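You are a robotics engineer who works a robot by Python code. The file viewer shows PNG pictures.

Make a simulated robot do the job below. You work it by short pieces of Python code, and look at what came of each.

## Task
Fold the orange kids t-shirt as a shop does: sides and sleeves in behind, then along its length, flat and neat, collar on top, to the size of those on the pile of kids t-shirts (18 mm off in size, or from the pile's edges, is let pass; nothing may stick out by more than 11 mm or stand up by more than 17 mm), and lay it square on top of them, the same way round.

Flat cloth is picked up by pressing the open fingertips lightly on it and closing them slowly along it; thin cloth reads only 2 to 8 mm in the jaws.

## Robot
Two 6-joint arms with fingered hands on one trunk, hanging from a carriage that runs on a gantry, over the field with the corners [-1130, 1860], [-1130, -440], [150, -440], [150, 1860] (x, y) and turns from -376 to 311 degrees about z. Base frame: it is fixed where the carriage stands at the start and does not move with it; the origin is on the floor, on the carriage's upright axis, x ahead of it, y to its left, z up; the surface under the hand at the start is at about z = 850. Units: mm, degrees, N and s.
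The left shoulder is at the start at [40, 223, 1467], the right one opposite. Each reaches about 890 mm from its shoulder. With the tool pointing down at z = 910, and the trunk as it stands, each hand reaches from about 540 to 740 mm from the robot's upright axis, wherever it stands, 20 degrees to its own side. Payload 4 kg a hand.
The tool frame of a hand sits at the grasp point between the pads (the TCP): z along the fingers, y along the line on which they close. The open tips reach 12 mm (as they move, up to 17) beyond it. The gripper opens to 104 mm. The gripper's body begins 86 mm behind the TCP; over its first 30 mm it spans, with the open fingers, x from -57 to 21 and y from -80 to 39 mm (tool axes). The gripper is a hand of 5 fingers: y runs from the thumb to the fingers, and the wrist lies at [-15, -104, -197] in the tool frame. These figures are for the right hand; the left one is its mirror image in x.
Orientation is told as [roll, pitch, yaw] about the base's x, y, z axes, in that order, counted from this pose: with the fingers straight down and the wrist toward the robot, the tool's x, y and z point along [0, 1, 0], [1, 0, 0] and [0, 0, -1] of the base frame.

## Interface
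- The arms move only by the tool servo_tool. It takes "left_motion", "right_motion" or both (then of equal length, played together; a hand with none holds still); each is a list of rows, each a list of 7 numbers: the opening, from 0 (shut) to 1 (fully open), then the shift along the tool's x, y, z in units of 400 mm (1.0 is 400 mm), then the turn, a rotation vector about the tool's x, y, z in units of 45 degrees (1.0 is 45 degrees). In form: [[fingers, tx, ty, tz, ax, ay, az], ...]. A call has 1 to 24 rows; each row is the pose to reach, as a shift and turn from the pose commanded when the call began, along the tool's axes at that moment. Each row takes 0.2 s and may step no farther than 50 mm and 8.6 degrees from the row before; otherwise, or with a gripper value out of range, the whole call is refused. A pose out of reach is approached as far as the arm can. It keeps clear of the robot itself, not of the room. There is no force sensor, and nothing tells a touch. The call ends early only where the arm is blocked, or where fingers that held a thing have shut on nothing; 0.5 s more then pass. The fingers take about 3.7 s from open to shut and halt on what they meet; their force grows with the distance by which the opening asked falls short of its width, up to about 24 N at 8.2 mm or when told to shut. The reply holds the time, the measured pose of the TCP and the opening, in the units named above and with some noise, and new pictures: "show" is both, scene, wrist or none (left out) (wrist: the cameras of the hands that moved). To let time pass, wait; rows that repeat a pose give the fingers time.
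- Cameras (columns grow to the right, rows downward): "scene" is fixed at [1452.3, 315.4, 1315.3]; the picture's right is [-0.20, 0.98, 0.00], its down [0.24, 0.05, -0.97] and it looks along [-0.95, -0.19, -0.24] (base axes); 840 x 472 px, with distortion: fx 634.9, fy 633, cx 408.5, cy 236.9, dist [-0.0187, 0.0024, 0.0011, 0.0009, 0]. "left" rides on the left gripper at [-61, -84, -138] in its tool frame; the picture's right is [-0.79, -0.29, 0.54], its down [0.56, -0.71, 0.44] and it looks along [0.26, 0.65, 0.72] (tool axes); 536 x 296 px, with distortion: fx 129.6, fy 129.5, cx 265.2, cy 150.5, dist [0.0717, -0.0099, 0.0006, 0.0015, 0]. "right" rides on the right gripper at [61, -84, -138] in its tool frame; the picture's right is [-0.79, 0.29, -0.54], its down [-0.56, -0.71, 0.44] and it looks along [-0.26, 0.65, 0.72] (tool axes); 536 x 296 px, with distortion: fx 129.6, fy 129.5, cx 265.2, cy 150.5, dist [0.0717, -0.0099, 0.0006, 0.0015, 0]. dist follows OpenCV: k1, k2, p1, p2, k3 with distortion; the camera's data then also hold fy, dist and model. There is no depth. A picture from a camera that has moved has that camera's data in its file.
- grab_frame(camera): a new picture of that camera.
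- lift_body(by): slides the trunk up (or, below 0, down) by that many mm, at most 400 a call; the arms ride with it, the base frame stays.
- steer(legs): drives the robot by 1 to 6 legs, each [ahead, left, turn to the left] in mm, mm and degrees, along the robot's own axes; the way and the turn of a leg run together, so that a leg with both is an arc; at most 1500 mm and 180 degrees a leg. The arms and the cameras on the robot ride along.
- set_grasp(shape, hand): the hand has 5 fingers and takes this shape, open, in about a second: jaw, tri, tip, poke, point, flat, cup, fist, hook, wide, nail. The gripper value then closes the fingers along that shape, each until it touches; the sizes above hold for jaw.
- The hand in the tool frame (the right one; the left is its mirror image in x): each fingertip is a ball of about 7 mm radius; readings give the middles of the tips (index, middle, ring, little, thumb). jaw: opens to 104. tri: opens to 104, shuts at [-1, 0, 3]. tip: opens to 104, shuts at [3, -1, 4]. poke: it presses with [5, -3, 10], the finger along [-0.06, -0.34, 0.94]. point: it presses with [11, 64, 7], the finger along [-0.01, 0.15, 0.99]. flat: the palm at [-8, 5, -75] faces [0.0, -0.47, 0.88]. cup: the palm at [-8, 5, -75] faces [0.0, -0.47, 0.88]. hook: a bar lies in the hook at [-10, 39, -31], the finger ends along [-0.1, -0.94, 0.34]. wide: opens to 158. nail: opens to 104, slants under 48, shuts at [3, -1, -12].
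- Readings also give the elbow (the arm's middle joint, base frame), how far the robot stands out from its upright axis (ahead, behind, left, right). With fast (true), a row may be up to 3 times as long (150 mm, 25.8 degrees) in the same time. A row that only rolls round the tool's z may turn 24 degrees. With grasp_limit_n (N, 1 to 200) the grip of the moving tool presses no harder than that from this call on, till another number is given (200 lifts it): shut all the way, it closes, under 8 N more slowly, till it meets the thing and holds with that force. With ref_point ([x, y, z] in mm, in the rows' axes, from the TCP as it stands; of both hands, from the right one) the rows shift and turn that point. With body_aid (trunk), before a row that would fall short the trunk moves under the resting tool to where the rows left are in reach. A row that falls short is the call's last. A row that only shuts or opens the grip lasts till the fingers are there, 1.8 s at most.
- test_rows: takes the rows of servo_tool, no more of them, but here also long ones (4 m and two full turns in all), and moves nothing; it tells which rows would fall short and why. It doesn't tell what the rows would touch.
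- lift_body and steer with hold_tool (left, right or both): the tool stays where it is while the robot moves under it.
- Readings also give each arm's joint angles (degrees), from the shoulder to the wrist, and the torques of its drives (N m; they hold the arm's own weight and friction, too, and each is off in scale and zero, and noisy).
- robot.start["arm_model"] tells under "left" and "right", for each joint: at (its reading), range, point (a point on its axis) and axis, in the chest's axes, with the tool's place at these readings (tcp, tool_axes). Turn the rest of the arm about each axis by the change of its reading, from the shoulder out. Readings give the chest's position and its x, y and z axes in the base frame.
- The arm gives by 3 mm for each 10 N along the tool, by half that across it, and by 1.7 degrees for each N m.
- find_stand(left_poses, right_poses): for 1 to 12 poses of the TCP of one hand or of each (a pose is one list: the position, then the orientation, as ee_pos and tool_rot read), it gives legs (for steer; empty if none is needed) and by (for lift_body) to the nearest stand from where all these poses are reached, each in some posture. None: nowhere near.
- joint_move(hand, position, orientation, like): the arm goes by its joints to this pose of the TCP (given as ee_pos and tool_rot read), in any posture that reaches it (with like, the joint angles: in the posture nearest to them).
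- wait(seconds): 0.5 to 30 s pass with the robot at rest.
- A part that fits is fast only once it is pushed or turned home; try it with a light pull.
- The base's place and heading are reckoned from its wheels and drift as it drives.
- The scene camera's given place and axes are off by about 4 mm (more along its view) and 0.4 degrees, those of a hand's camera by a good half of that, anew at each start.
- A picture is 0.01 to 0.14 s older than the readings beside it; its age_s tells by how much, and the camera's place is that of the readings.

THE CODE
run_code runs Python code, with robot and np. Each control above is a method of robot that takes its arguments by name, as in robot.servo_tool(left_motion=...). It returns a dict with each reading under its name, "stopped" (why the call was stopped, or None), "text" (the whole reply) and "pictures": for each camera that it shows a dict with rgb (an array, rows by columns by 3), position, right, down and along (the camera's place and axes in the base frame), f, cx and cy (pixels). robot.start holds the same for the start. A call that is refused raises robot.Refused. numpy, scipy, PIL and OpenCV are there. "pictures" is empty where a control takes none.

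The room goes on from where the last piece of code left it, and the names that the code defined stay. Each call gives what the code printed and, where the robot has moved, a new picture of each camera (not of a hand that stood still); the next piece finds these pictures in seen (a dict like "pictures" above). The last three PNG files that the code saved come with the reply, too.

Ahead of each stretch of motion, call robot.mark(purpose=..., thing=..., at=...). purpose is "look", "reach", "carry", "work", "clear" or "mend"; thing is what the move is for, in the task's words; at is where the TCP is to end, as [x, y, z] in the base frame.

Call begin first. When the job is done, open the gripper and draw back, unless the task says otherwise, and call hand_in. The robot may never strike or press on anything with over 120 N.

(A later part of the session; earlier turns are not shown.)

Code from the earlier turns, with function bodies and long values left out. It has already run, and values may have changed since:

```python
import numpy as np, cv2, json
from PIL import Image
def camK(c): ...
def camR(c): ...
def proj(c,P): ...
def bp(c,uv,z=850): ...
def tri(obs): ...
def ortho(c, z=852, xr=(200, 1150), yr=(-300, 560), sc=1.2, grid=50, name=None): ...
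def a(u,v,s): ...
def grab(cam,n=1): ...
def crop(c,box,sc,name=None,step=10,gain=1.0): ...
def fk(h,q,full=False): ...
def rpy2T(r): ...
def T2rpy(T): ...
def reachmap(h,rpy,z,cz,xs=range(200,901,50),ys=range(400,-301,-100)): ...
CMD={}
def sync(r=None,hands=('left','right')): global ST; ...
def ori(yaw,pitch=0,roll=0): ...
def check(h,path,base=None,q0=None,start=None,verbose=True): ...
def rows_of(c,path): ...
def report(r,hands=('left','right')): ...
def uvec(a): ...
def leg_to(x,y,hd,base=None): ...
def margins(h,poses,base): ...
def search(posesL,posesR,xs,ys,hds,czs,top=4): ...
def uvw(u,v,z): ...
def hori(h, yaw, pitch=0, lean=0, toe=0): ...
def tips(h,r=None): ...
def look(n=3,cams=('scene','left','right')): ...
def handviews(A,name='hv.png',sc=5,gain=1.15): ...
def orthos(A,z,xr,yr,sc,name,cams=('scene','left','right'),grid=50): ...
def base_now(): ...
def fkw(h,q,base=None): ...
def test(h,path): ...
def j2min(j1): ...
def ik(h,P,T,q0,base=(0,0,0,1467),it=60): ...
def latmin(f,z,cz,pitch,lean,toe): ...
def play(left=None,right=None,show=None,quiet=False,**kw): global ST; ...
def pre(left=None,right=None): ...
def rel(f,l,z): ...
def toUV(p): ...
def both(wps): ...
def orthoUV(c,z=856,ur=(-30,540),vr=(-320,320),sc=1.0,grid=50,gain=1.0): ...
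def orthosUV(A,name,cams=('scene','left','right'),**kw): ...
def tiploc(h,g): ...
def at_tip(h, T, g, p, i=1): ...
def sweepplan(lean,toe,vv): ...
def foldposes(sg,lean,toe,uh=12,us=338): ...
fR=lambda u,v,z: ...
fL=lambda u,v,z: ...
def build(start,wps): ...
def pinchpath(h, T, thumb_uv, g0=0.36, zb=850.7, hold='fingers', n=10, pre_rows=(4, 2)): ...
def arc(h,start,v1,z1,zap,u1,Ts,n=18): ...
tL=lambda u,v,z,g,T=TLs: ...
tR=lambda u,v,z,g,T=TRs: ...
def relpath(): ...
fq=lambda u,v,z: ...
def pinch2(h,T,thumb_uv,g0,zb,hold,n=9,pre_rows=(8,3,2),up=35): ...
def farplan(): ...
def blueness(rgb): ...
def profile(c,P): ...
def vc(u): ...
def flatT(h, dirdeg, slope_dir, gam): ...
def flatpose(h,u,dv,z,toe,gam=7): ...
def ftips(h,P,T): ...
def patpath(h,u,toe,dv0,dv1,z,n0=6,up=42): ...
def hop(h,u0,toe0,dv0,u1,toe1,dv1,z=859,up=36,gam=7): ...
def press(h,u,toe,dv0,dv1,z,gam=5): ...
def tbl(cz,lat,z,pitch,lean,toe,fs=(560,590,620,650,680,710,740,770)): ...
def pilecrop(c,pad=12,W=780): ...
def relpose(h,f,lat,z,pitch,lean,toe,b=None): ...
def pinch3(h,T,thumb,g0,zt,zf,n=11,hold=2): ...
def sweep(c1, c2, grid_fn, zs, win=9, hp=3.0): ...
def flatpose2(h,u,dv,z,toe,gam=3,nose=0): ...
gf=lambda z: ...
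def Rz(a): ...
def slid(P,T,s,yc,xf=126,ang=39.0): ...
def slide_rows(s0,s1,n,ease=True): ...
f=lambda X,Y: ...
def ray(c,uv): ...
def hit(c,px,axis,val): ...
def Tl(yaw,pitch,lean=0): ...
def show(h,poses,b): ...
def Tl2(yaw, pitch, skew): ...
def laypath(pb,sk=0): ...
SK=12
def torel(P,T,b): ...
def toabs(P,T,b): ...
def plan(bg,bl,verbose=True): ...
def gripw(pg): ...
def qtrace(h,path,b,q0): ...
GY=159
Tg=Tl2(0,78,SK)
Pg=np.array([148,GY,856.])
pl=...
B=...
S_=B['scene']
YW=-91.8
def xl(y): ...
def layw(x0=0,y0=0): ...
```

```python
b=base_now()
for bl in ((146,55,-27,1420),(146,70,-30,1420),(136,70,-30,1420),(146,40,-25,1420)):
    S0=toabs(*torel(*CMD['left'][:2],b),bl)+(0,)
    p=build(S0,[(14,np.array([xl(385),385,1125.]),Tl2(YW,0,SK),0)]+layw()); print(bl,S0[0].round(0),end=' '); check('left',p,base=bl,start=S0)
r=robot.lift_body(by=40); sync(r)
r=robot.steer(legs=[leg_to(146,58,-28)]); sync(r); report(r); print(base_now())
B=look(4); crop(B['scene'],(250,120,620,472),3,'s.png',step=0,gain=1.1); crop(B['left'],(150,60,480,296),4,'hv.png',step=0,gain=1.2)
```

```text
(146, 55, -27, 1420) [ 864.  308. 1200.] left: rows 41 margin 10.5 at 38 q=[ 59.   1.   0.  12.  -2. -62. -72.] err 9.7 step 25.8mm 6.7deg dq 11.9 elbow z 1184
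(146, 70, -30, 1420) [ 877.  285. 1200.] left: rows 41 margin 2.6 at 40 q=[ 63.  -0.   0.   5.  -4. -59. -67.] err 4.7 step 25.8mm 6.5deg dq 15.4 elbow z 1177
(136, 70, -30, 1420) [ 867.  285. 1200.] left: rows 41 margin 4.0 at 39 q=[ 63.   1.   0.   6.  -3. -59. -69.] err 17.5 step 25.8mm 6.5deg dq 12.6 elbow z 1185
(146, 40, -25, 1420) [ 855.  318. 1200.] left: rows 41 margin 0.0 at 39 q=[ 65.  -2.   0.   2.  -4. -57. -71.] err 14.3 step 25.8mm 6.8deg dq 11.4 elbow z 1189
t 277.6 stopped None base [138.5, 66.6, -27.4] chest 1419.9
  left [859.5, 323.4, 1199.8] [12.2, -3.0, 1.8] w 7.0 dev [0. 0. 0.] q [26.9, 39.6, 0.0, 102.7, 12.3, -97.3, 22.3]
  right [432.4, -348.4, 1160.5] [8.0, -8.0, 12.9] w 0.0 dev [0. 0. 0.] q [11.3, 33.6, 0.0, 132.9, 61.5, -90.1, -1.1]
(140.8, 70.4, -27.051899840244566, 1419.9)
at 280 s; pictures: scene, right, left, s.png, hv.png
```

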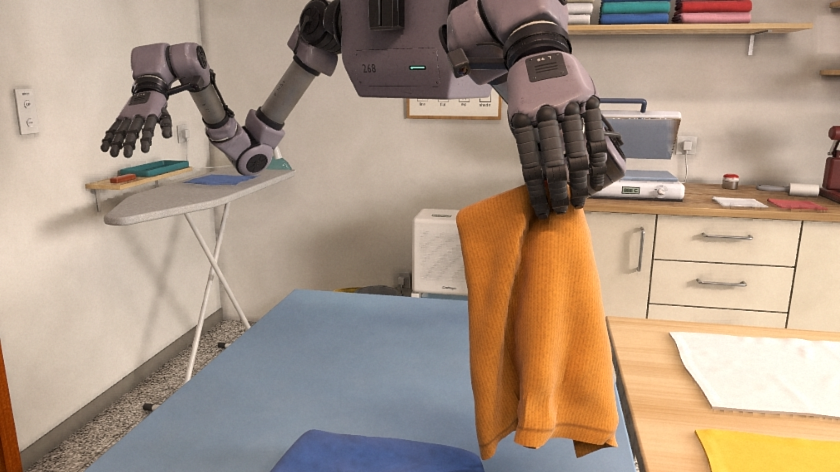

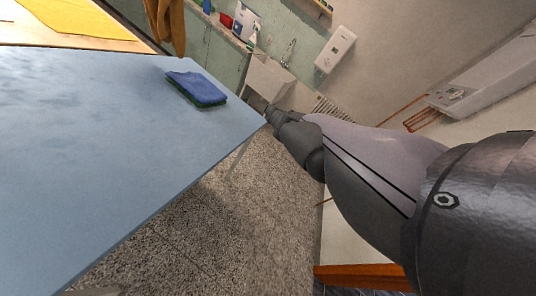

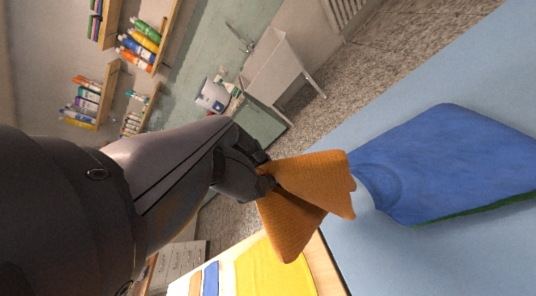

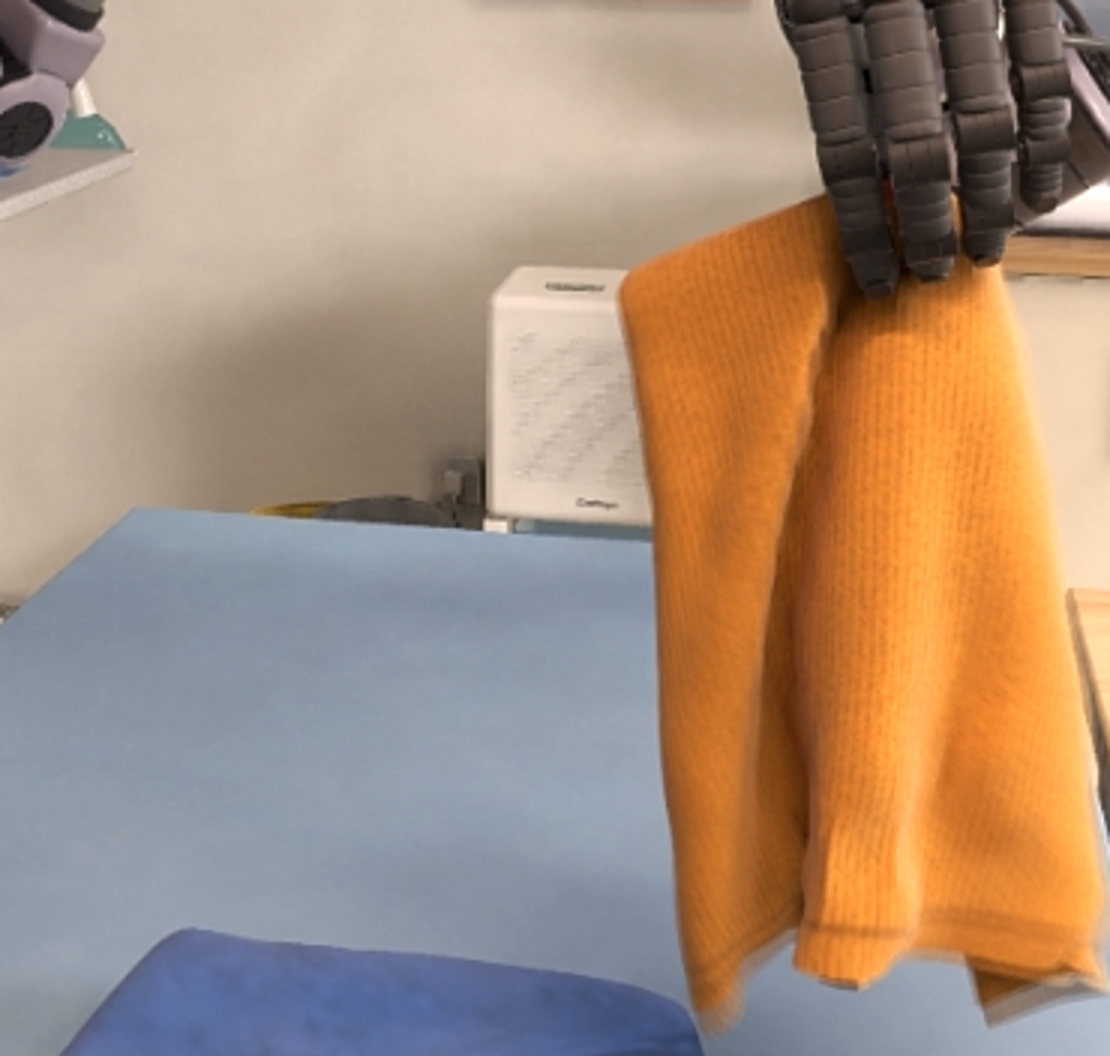

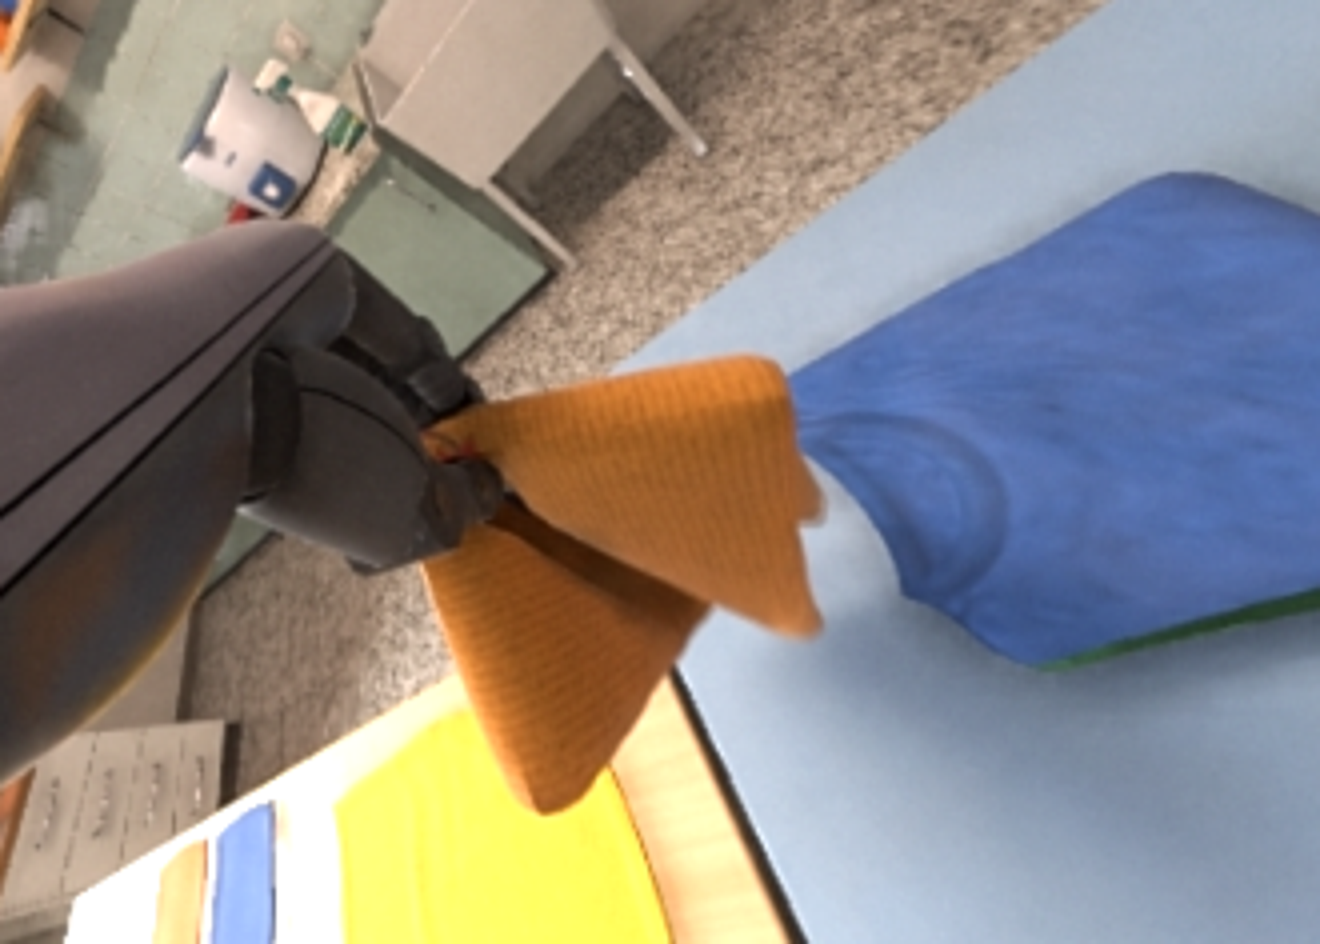

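```python
PB=look(6); print(np.round(PB['left']['position']),np.round(PB['right']['position']))
I=[ortho(c,z=883,xr=(740,1020),yr=(0,310),sc=2.6,grid=20) for c in (PB['left'],PB['right'])]
W_,H_=I[0].size; o=Image.new('RGB',(2*W_,H_))
for i,im in enumerate(I): o.paste(Image.fromarray(np.clip(np.array(im).astype(float)*1.3,0,255).astype(np.uint8)),(i*W_,0))
o.save('o.png')
tp=tips('left'); print(tp.round(1),proj(PB['scene'],tp).round(1)); crop(PB['scene'],(500,160,620,240),10,'s.png',step=10,gain=1.5)
```

```text
[ 773.  232. 1316.] [ 324. -331. 1293.]
[[ 870.2  318.5 1195.7]
 [ 868.2  333.8 1200. ]
 [ 864.2  349.5 1204.1]
 [ 863.7  364.7 1222.2]
 [ 855.4  322.8 1198.5]] [[536.9 212.2]
 [554.1 207.9]
 [571.9 203.4]
 [590.4 184.3]
 [541.8 206.4]]
at 280 s; pictures: o.png, s.png
```

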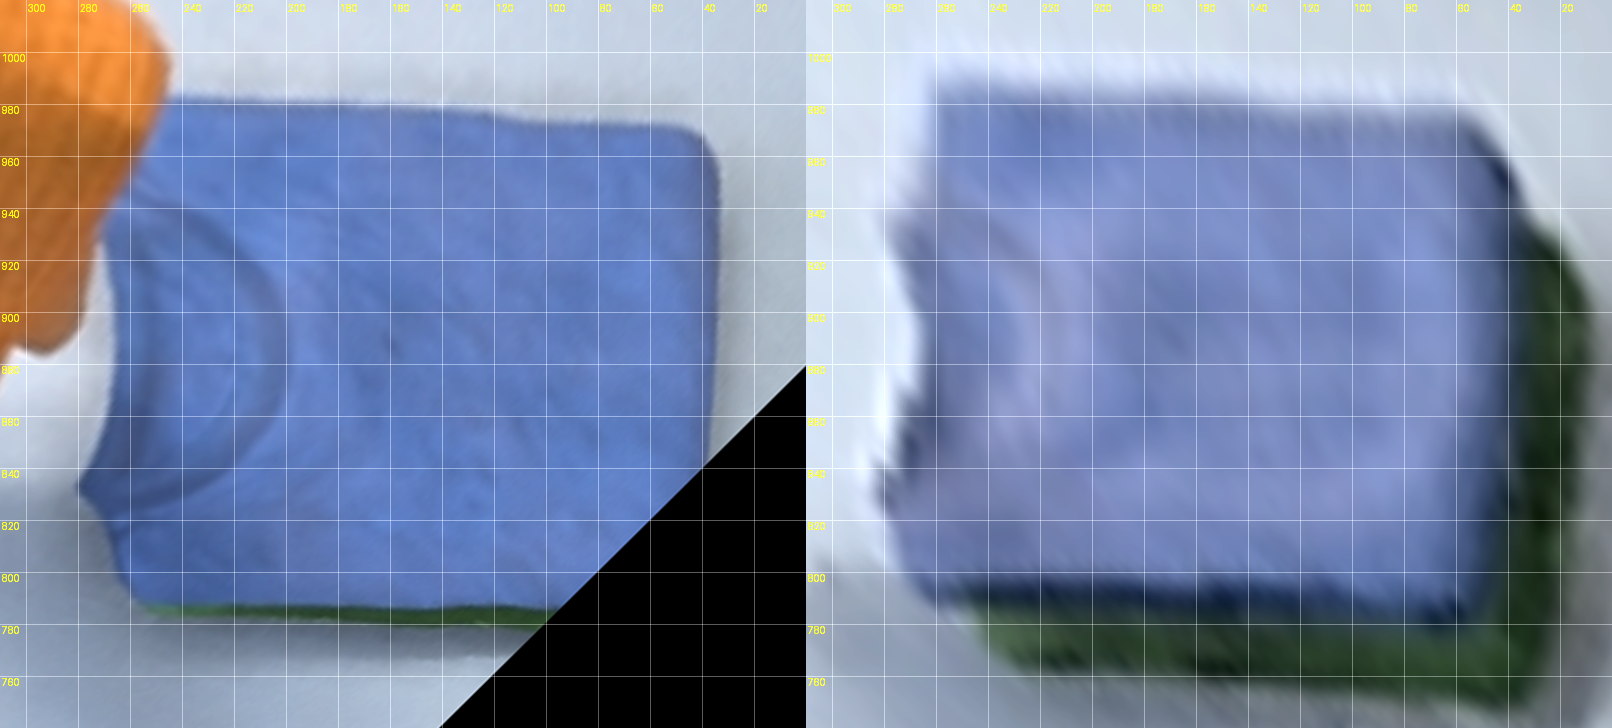

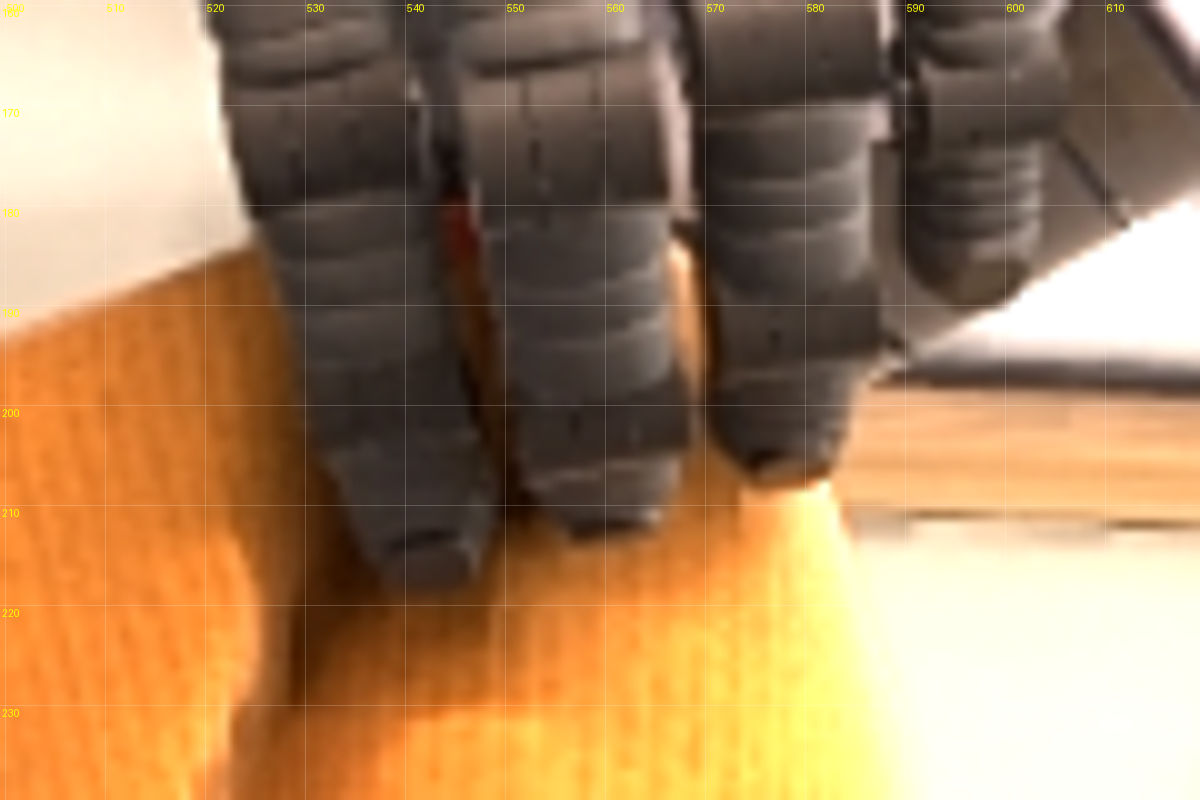

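```python
YW=-91.6
def xl(y): return 879+(y-60)*0.028
b=base_now(); bl=(b[0],b[1],b[2],1360)
p0=build(CMD['left'],[(14,np.array([xl(385),385,1180.]),Tl2(YW,0,SK),0)]); m,e,q=check('left',p0,start=CMD['left'])
for cz in (1380,1360,1340):
    S0=(np.array([xl(385),385,1180.-1420+cz]),p0[-1][1],0); print(cz,end=' '); check('left',build(S0,layw()),base=(b[0],b[1],b[2],cz),q0=q,start=S0)
if pre(p0,None):
    r=play(p0,None)
    r=robot.lift_body(by=-60); sync(r); report(r,('left',))
    B=look(4); crop(B['scene'],(300,150,760,472),3,'s.png',step=0,gain=1.1); crop(B['left'],(150,40,480,296),4,'hv.png',step=0,gain=1.2); crop(B['right'],(100,0,260,120),7,'o.png',step=0,gain=1.2)
```

```text
left: rows 14 margin 13.4 at 13 q=[  49.   53.    0.   57.   74. -102.  -85.] err 0.0 step 6.3mm 6.7deg dq 10.6 elbow z 1207
1380 left: rows 27 margin 13.6 at 24 q=[ 62.   0.   0.  16.  -3. -68. -71.] err 10.2 step 28.3mm 2.0deg dq 10.2 elbow z 1160
1360 left: rows 27 margin 11.0 at 26 q=[ 65.  -3.   0.  13.  -4. -69. -68.] err 3.2 step 23.0mm 2.0deg dq 11.1 elbow z 1144
1340 left: rows 27 margin 14.4 at 0 q=[  47.   52.    0.   59.   73. -101.  -84.] err 0.0 step 21.1mm 2.0deg dq 7.0 elbow z 1129
left: rows 14 margin 13.4 at 13 q=[  49.   53.    0.   57.   74. -102.  -85.] err 0.0 step 6.3mm 6.7deg dq 10.6 elbow z 1207
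t 283.7 stopped None base [138.9, 66.7, -27.4] chest 1419.9
  left [888.4, 384.9, 1179.9] [11.8, -0.1, -91.8] w 7.0 dev [ 0.3 -0.1 -0.1] q [49.1, 52.8, 0.0, 56.5, 73.7, -102.0, -85.0]
t 285.2 stopped None base [138.9, 66.7, -27.4] chest 1359.9
  left [888.8, 385.1, 1120.3] [11.8, 0.0, -91.6] w 7.0 dev [0. 0. 0.] q [49.3, 52.8, 0.0, 56.4, 73.4, -102.0, -84.9]
at 286 s; pictures: scene, right, left, s.png, hv.png, o.png
```

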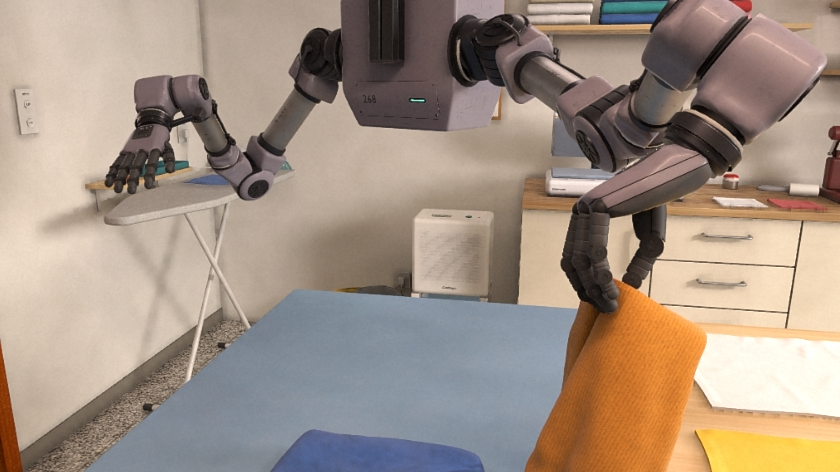

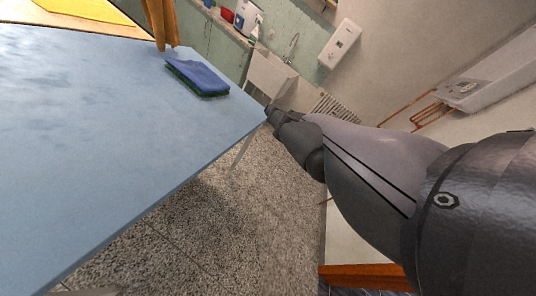

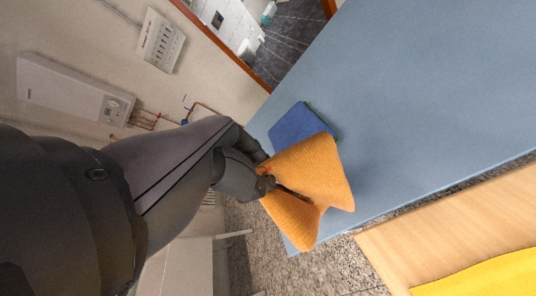

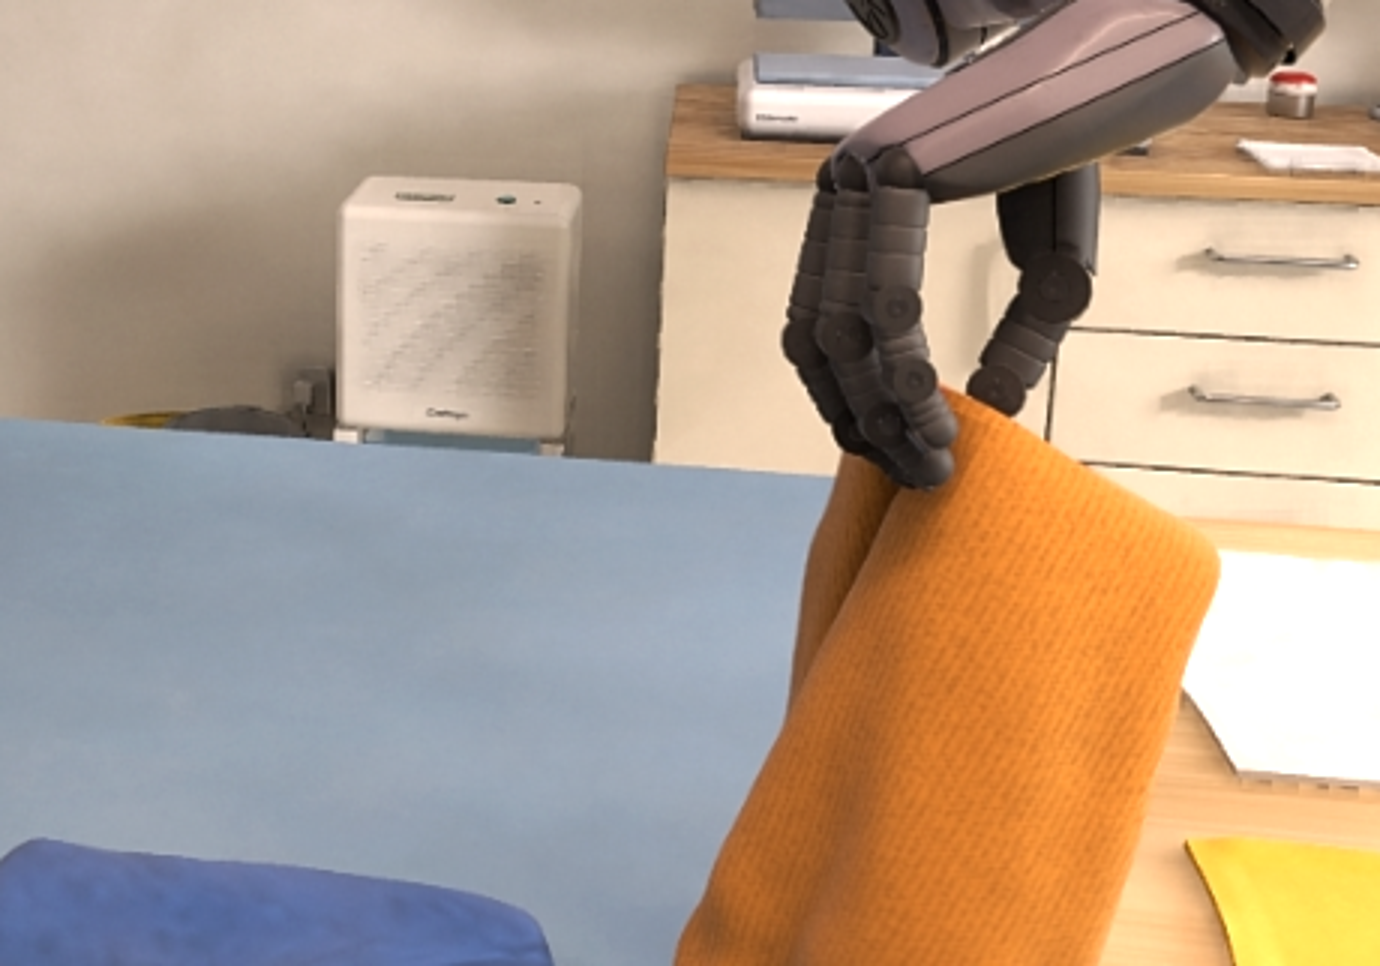

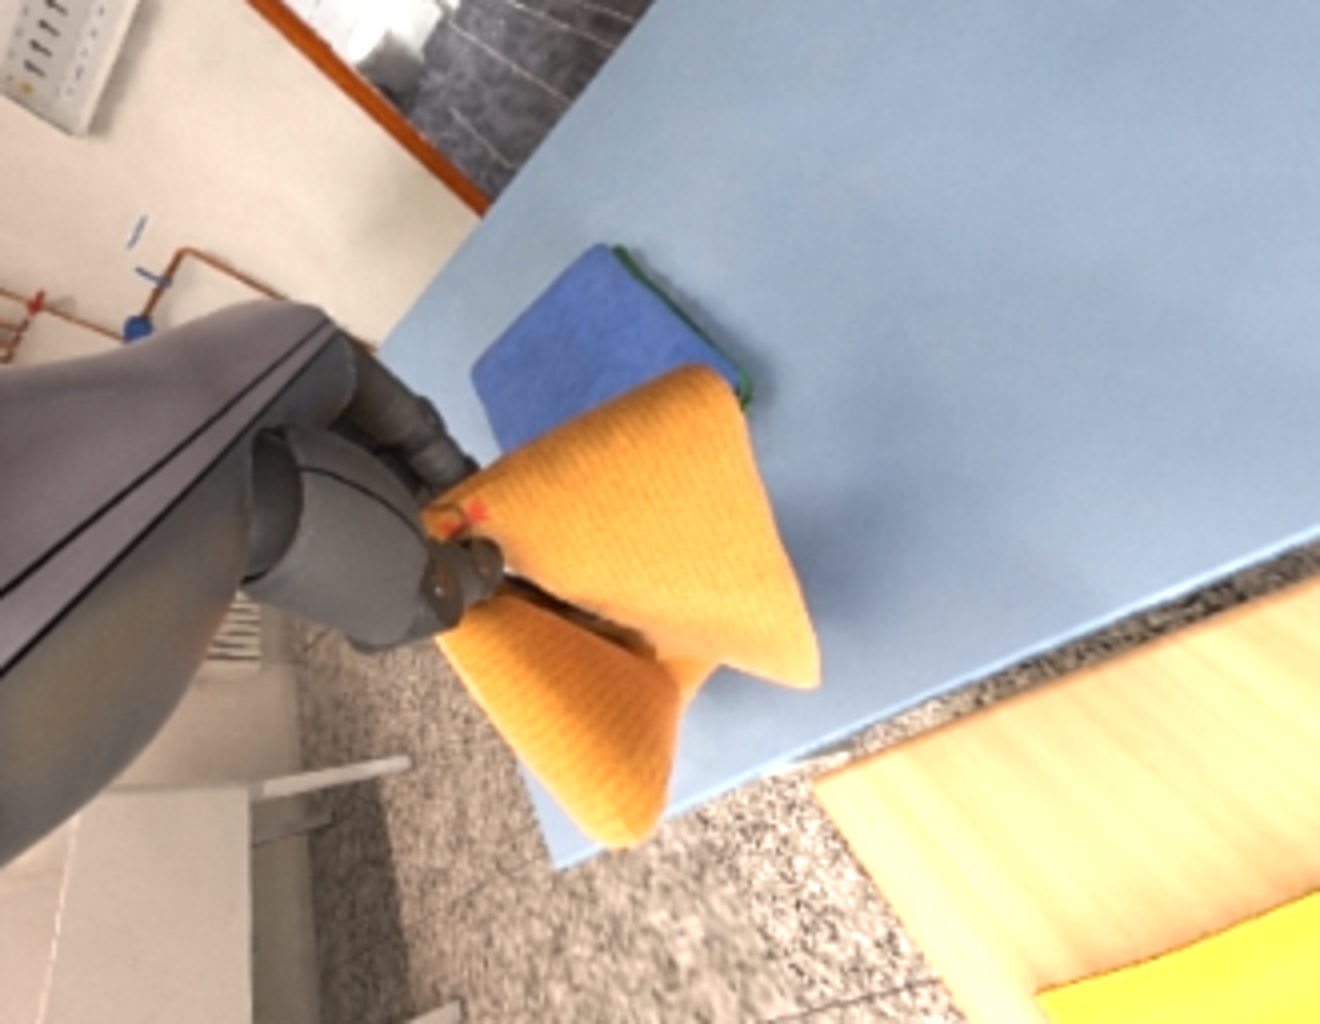

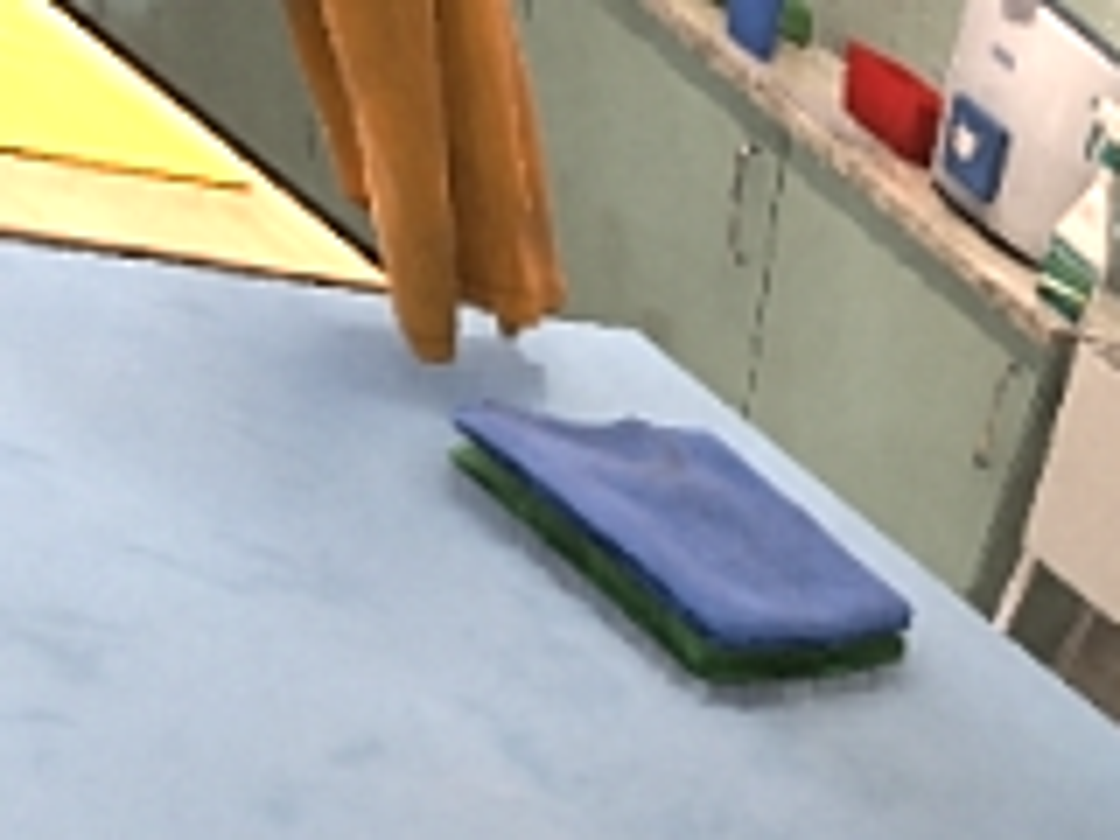

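```python
w=[(5,np.array([xl(330),330,1072.]),Tl2(YW,-6,SK),0),(5,np.array([xl(265),265,1030.]),Tl2(YW,-16,SK),0),(5,np.array([xl(195),195,992.]),Tl2(YW,-25,SK),0)]
pl=build(CMD['left'],w)
if pre(pl,None):
    r=play(pl,None)
    B=look(3); crop(B['scene'],(250,250,700,472),3,'s.png',step=0,gain=1.1); crop(B['left'],(150,40,536,296),4,'hv.png',step=0,gain=1.2); crop(B['right'],(120,10,260,120),8,'o.png',step=0,gain=1.2)
```

```text
left: rows 15 margin 13.9 at 0 q=[  47.   52.    0.   59.   73. -101.  -83.] err 0.0 step 19.0mm 2.0deg dq 4.8 elbow z 1144
t 289.9 stopped None base [138.9, 66.7, -27.3] chest 1359.9
  left [882.7, 194.8, 991.2] [12.1, 24.9, -91.6] w 7.0 dev [-0.1 -0.2 -0.8] q [43.1, 19.1, 0.0, 66.1, 23.9, -97.0, -76.8]
at 290 s; pictures: scene, left, s.png, hv.png, o.png
```

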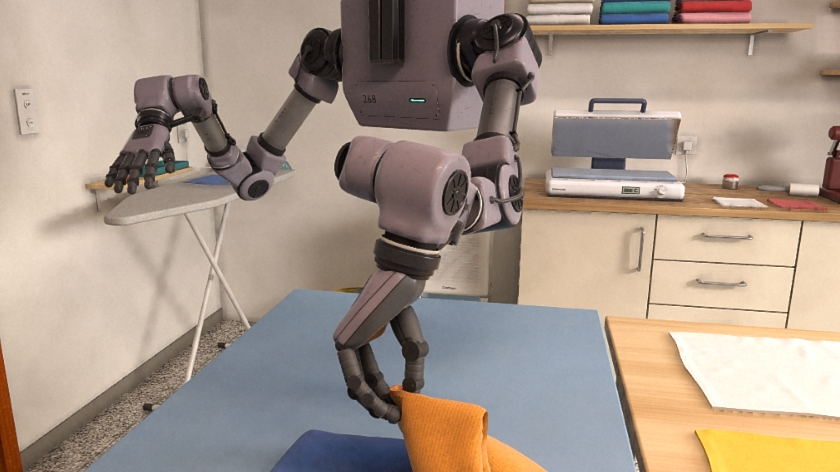

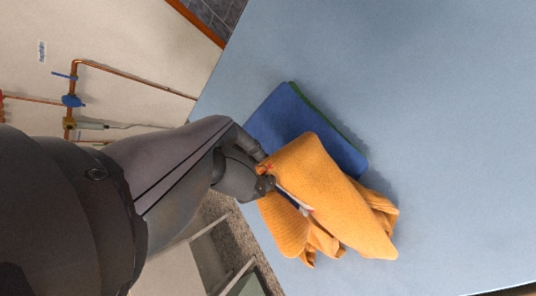

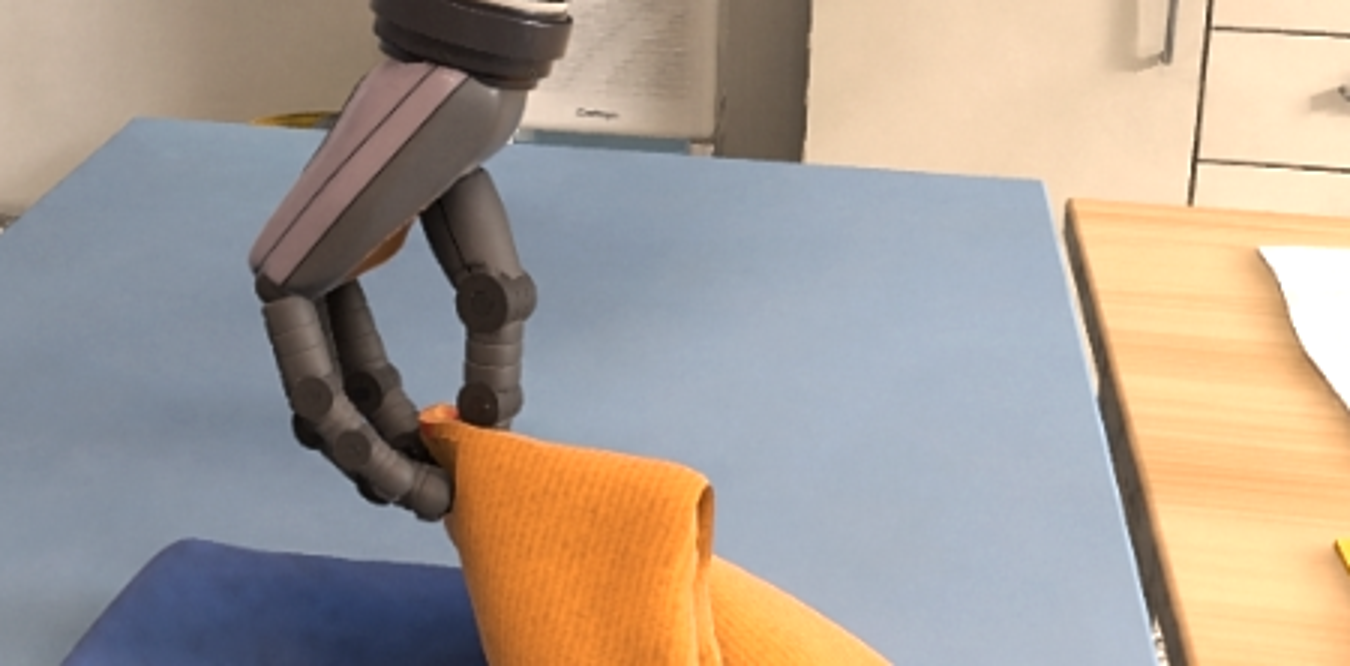

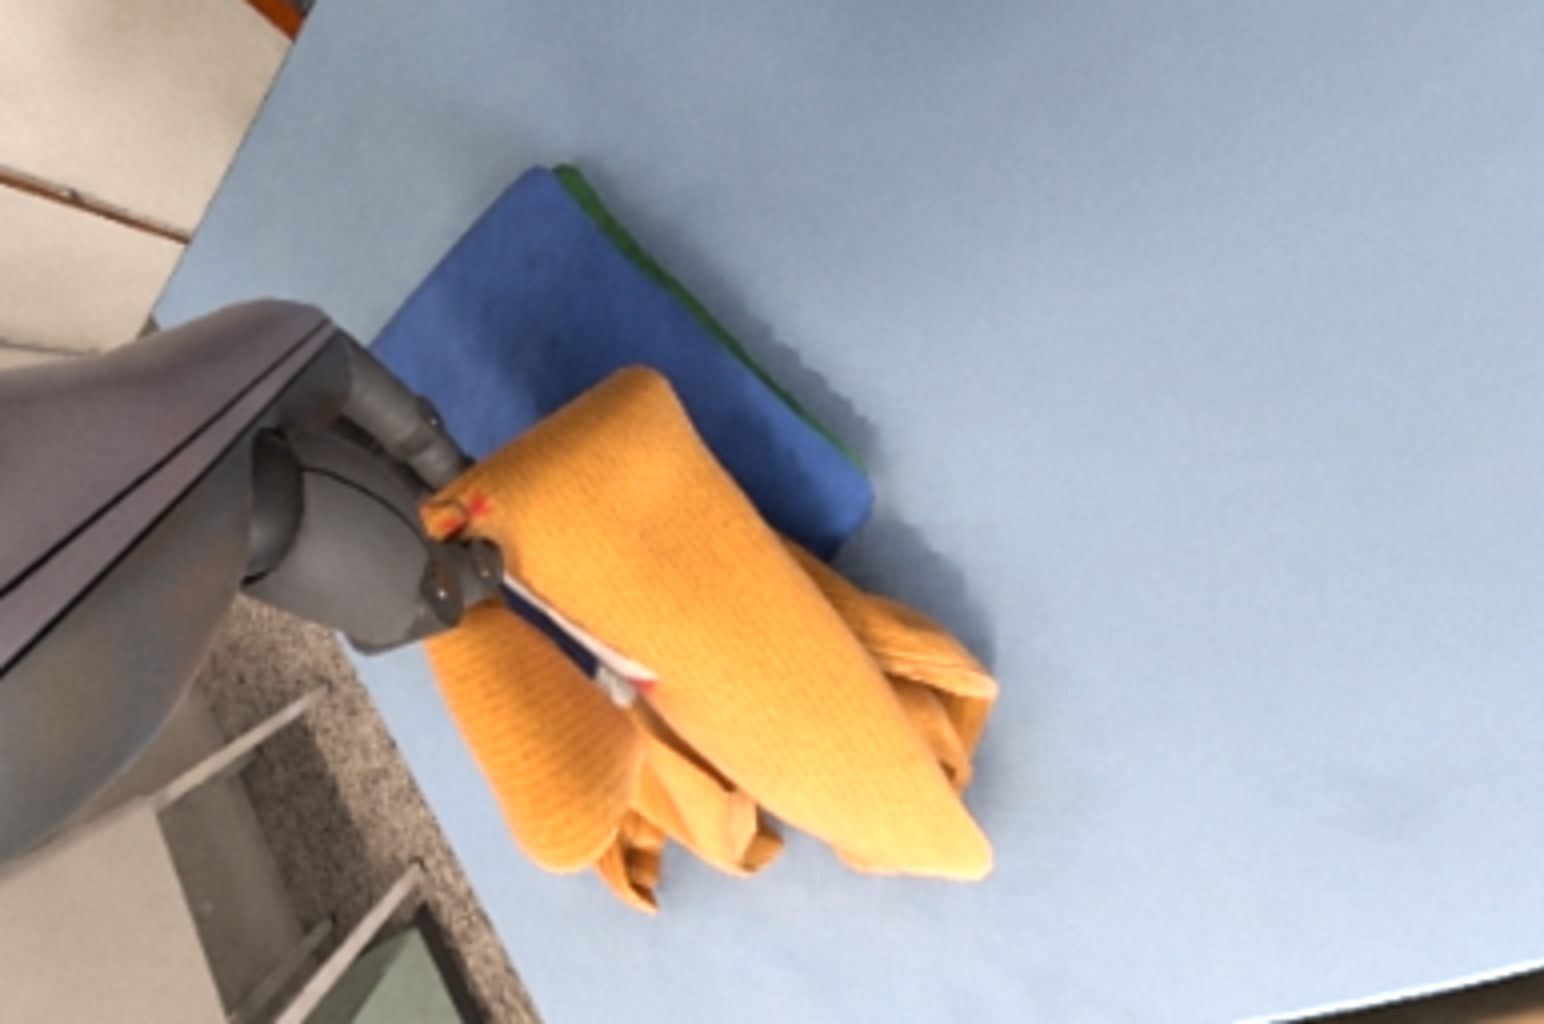

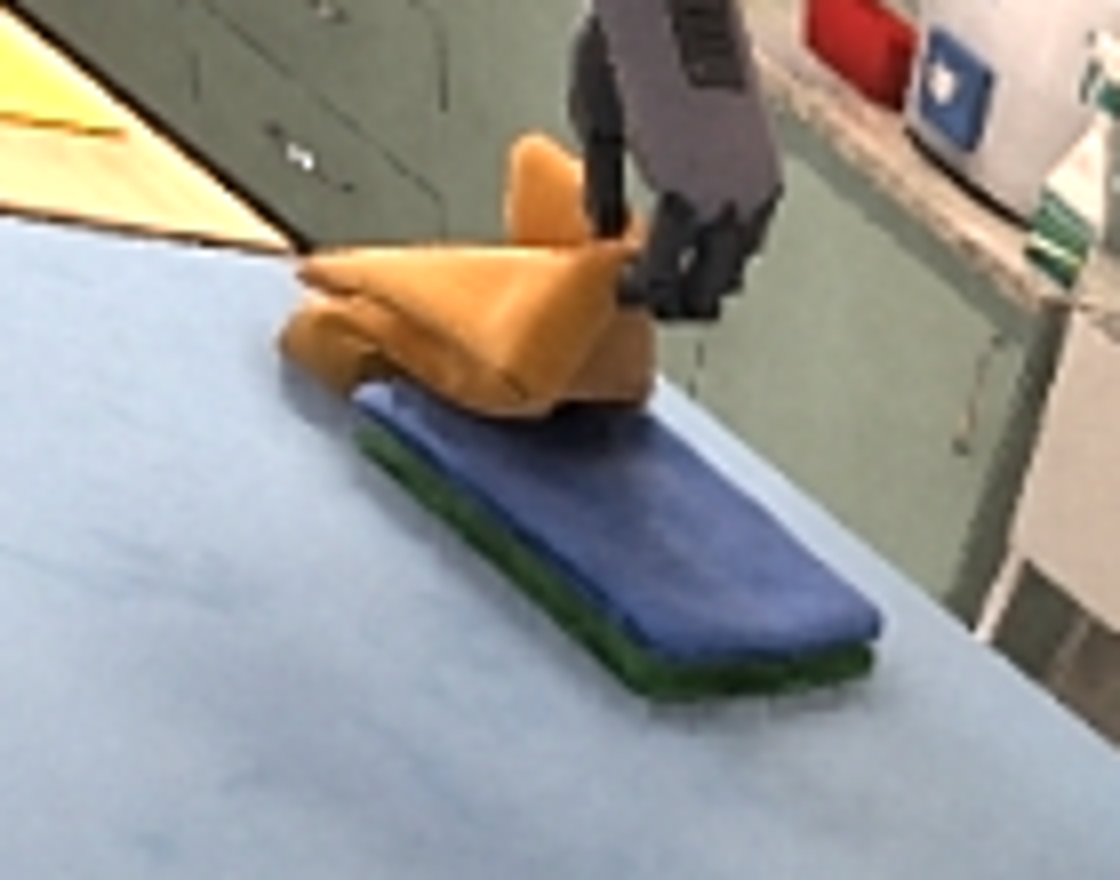

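```python
w=[(5,np.array([xl(130)+8,130,955.]),Tl2(YW-4,-33,SK),0),(5,np.array([xl(80)+12,80,924.]),Tl2(YW-8,-36,SK),0)]
pl=build(CMD['left'],w)
if pre(pl,None):
    r=play(pl,None)
    B=look(3); crop(B['scene'],(200,300,600,472),4,'s.png',step=0,gain=1.1); crop(B['left'],(150,40,536,296),4,'hv.png',step=0,gain=1.2); crop(B['right'],(140,20,260,120),8,'o.png',step=0,gain=1.2)
```

```text
left: rows 10 margin 18.7 at 0 q=[ 44.  17.   0.  64.  21. -96. -78.] err 0.0 step 16.9mm 1.8deg dq 4.7 elbow z 1145
t 292.6 stopped None base [138.9, 66.7, -27.3] chest 1359.9
  left [891.4, 80.0, 923.7] [11.9, 36.1, -99.9] w 7.0 dev [-0.2  0.  -0.3] q [57.4, 2.4, 0.0, 27.6, 0.3, -75.4, -81.9]
at 293 s; pictures: scene, left, s.png, hv.png, o.png
```

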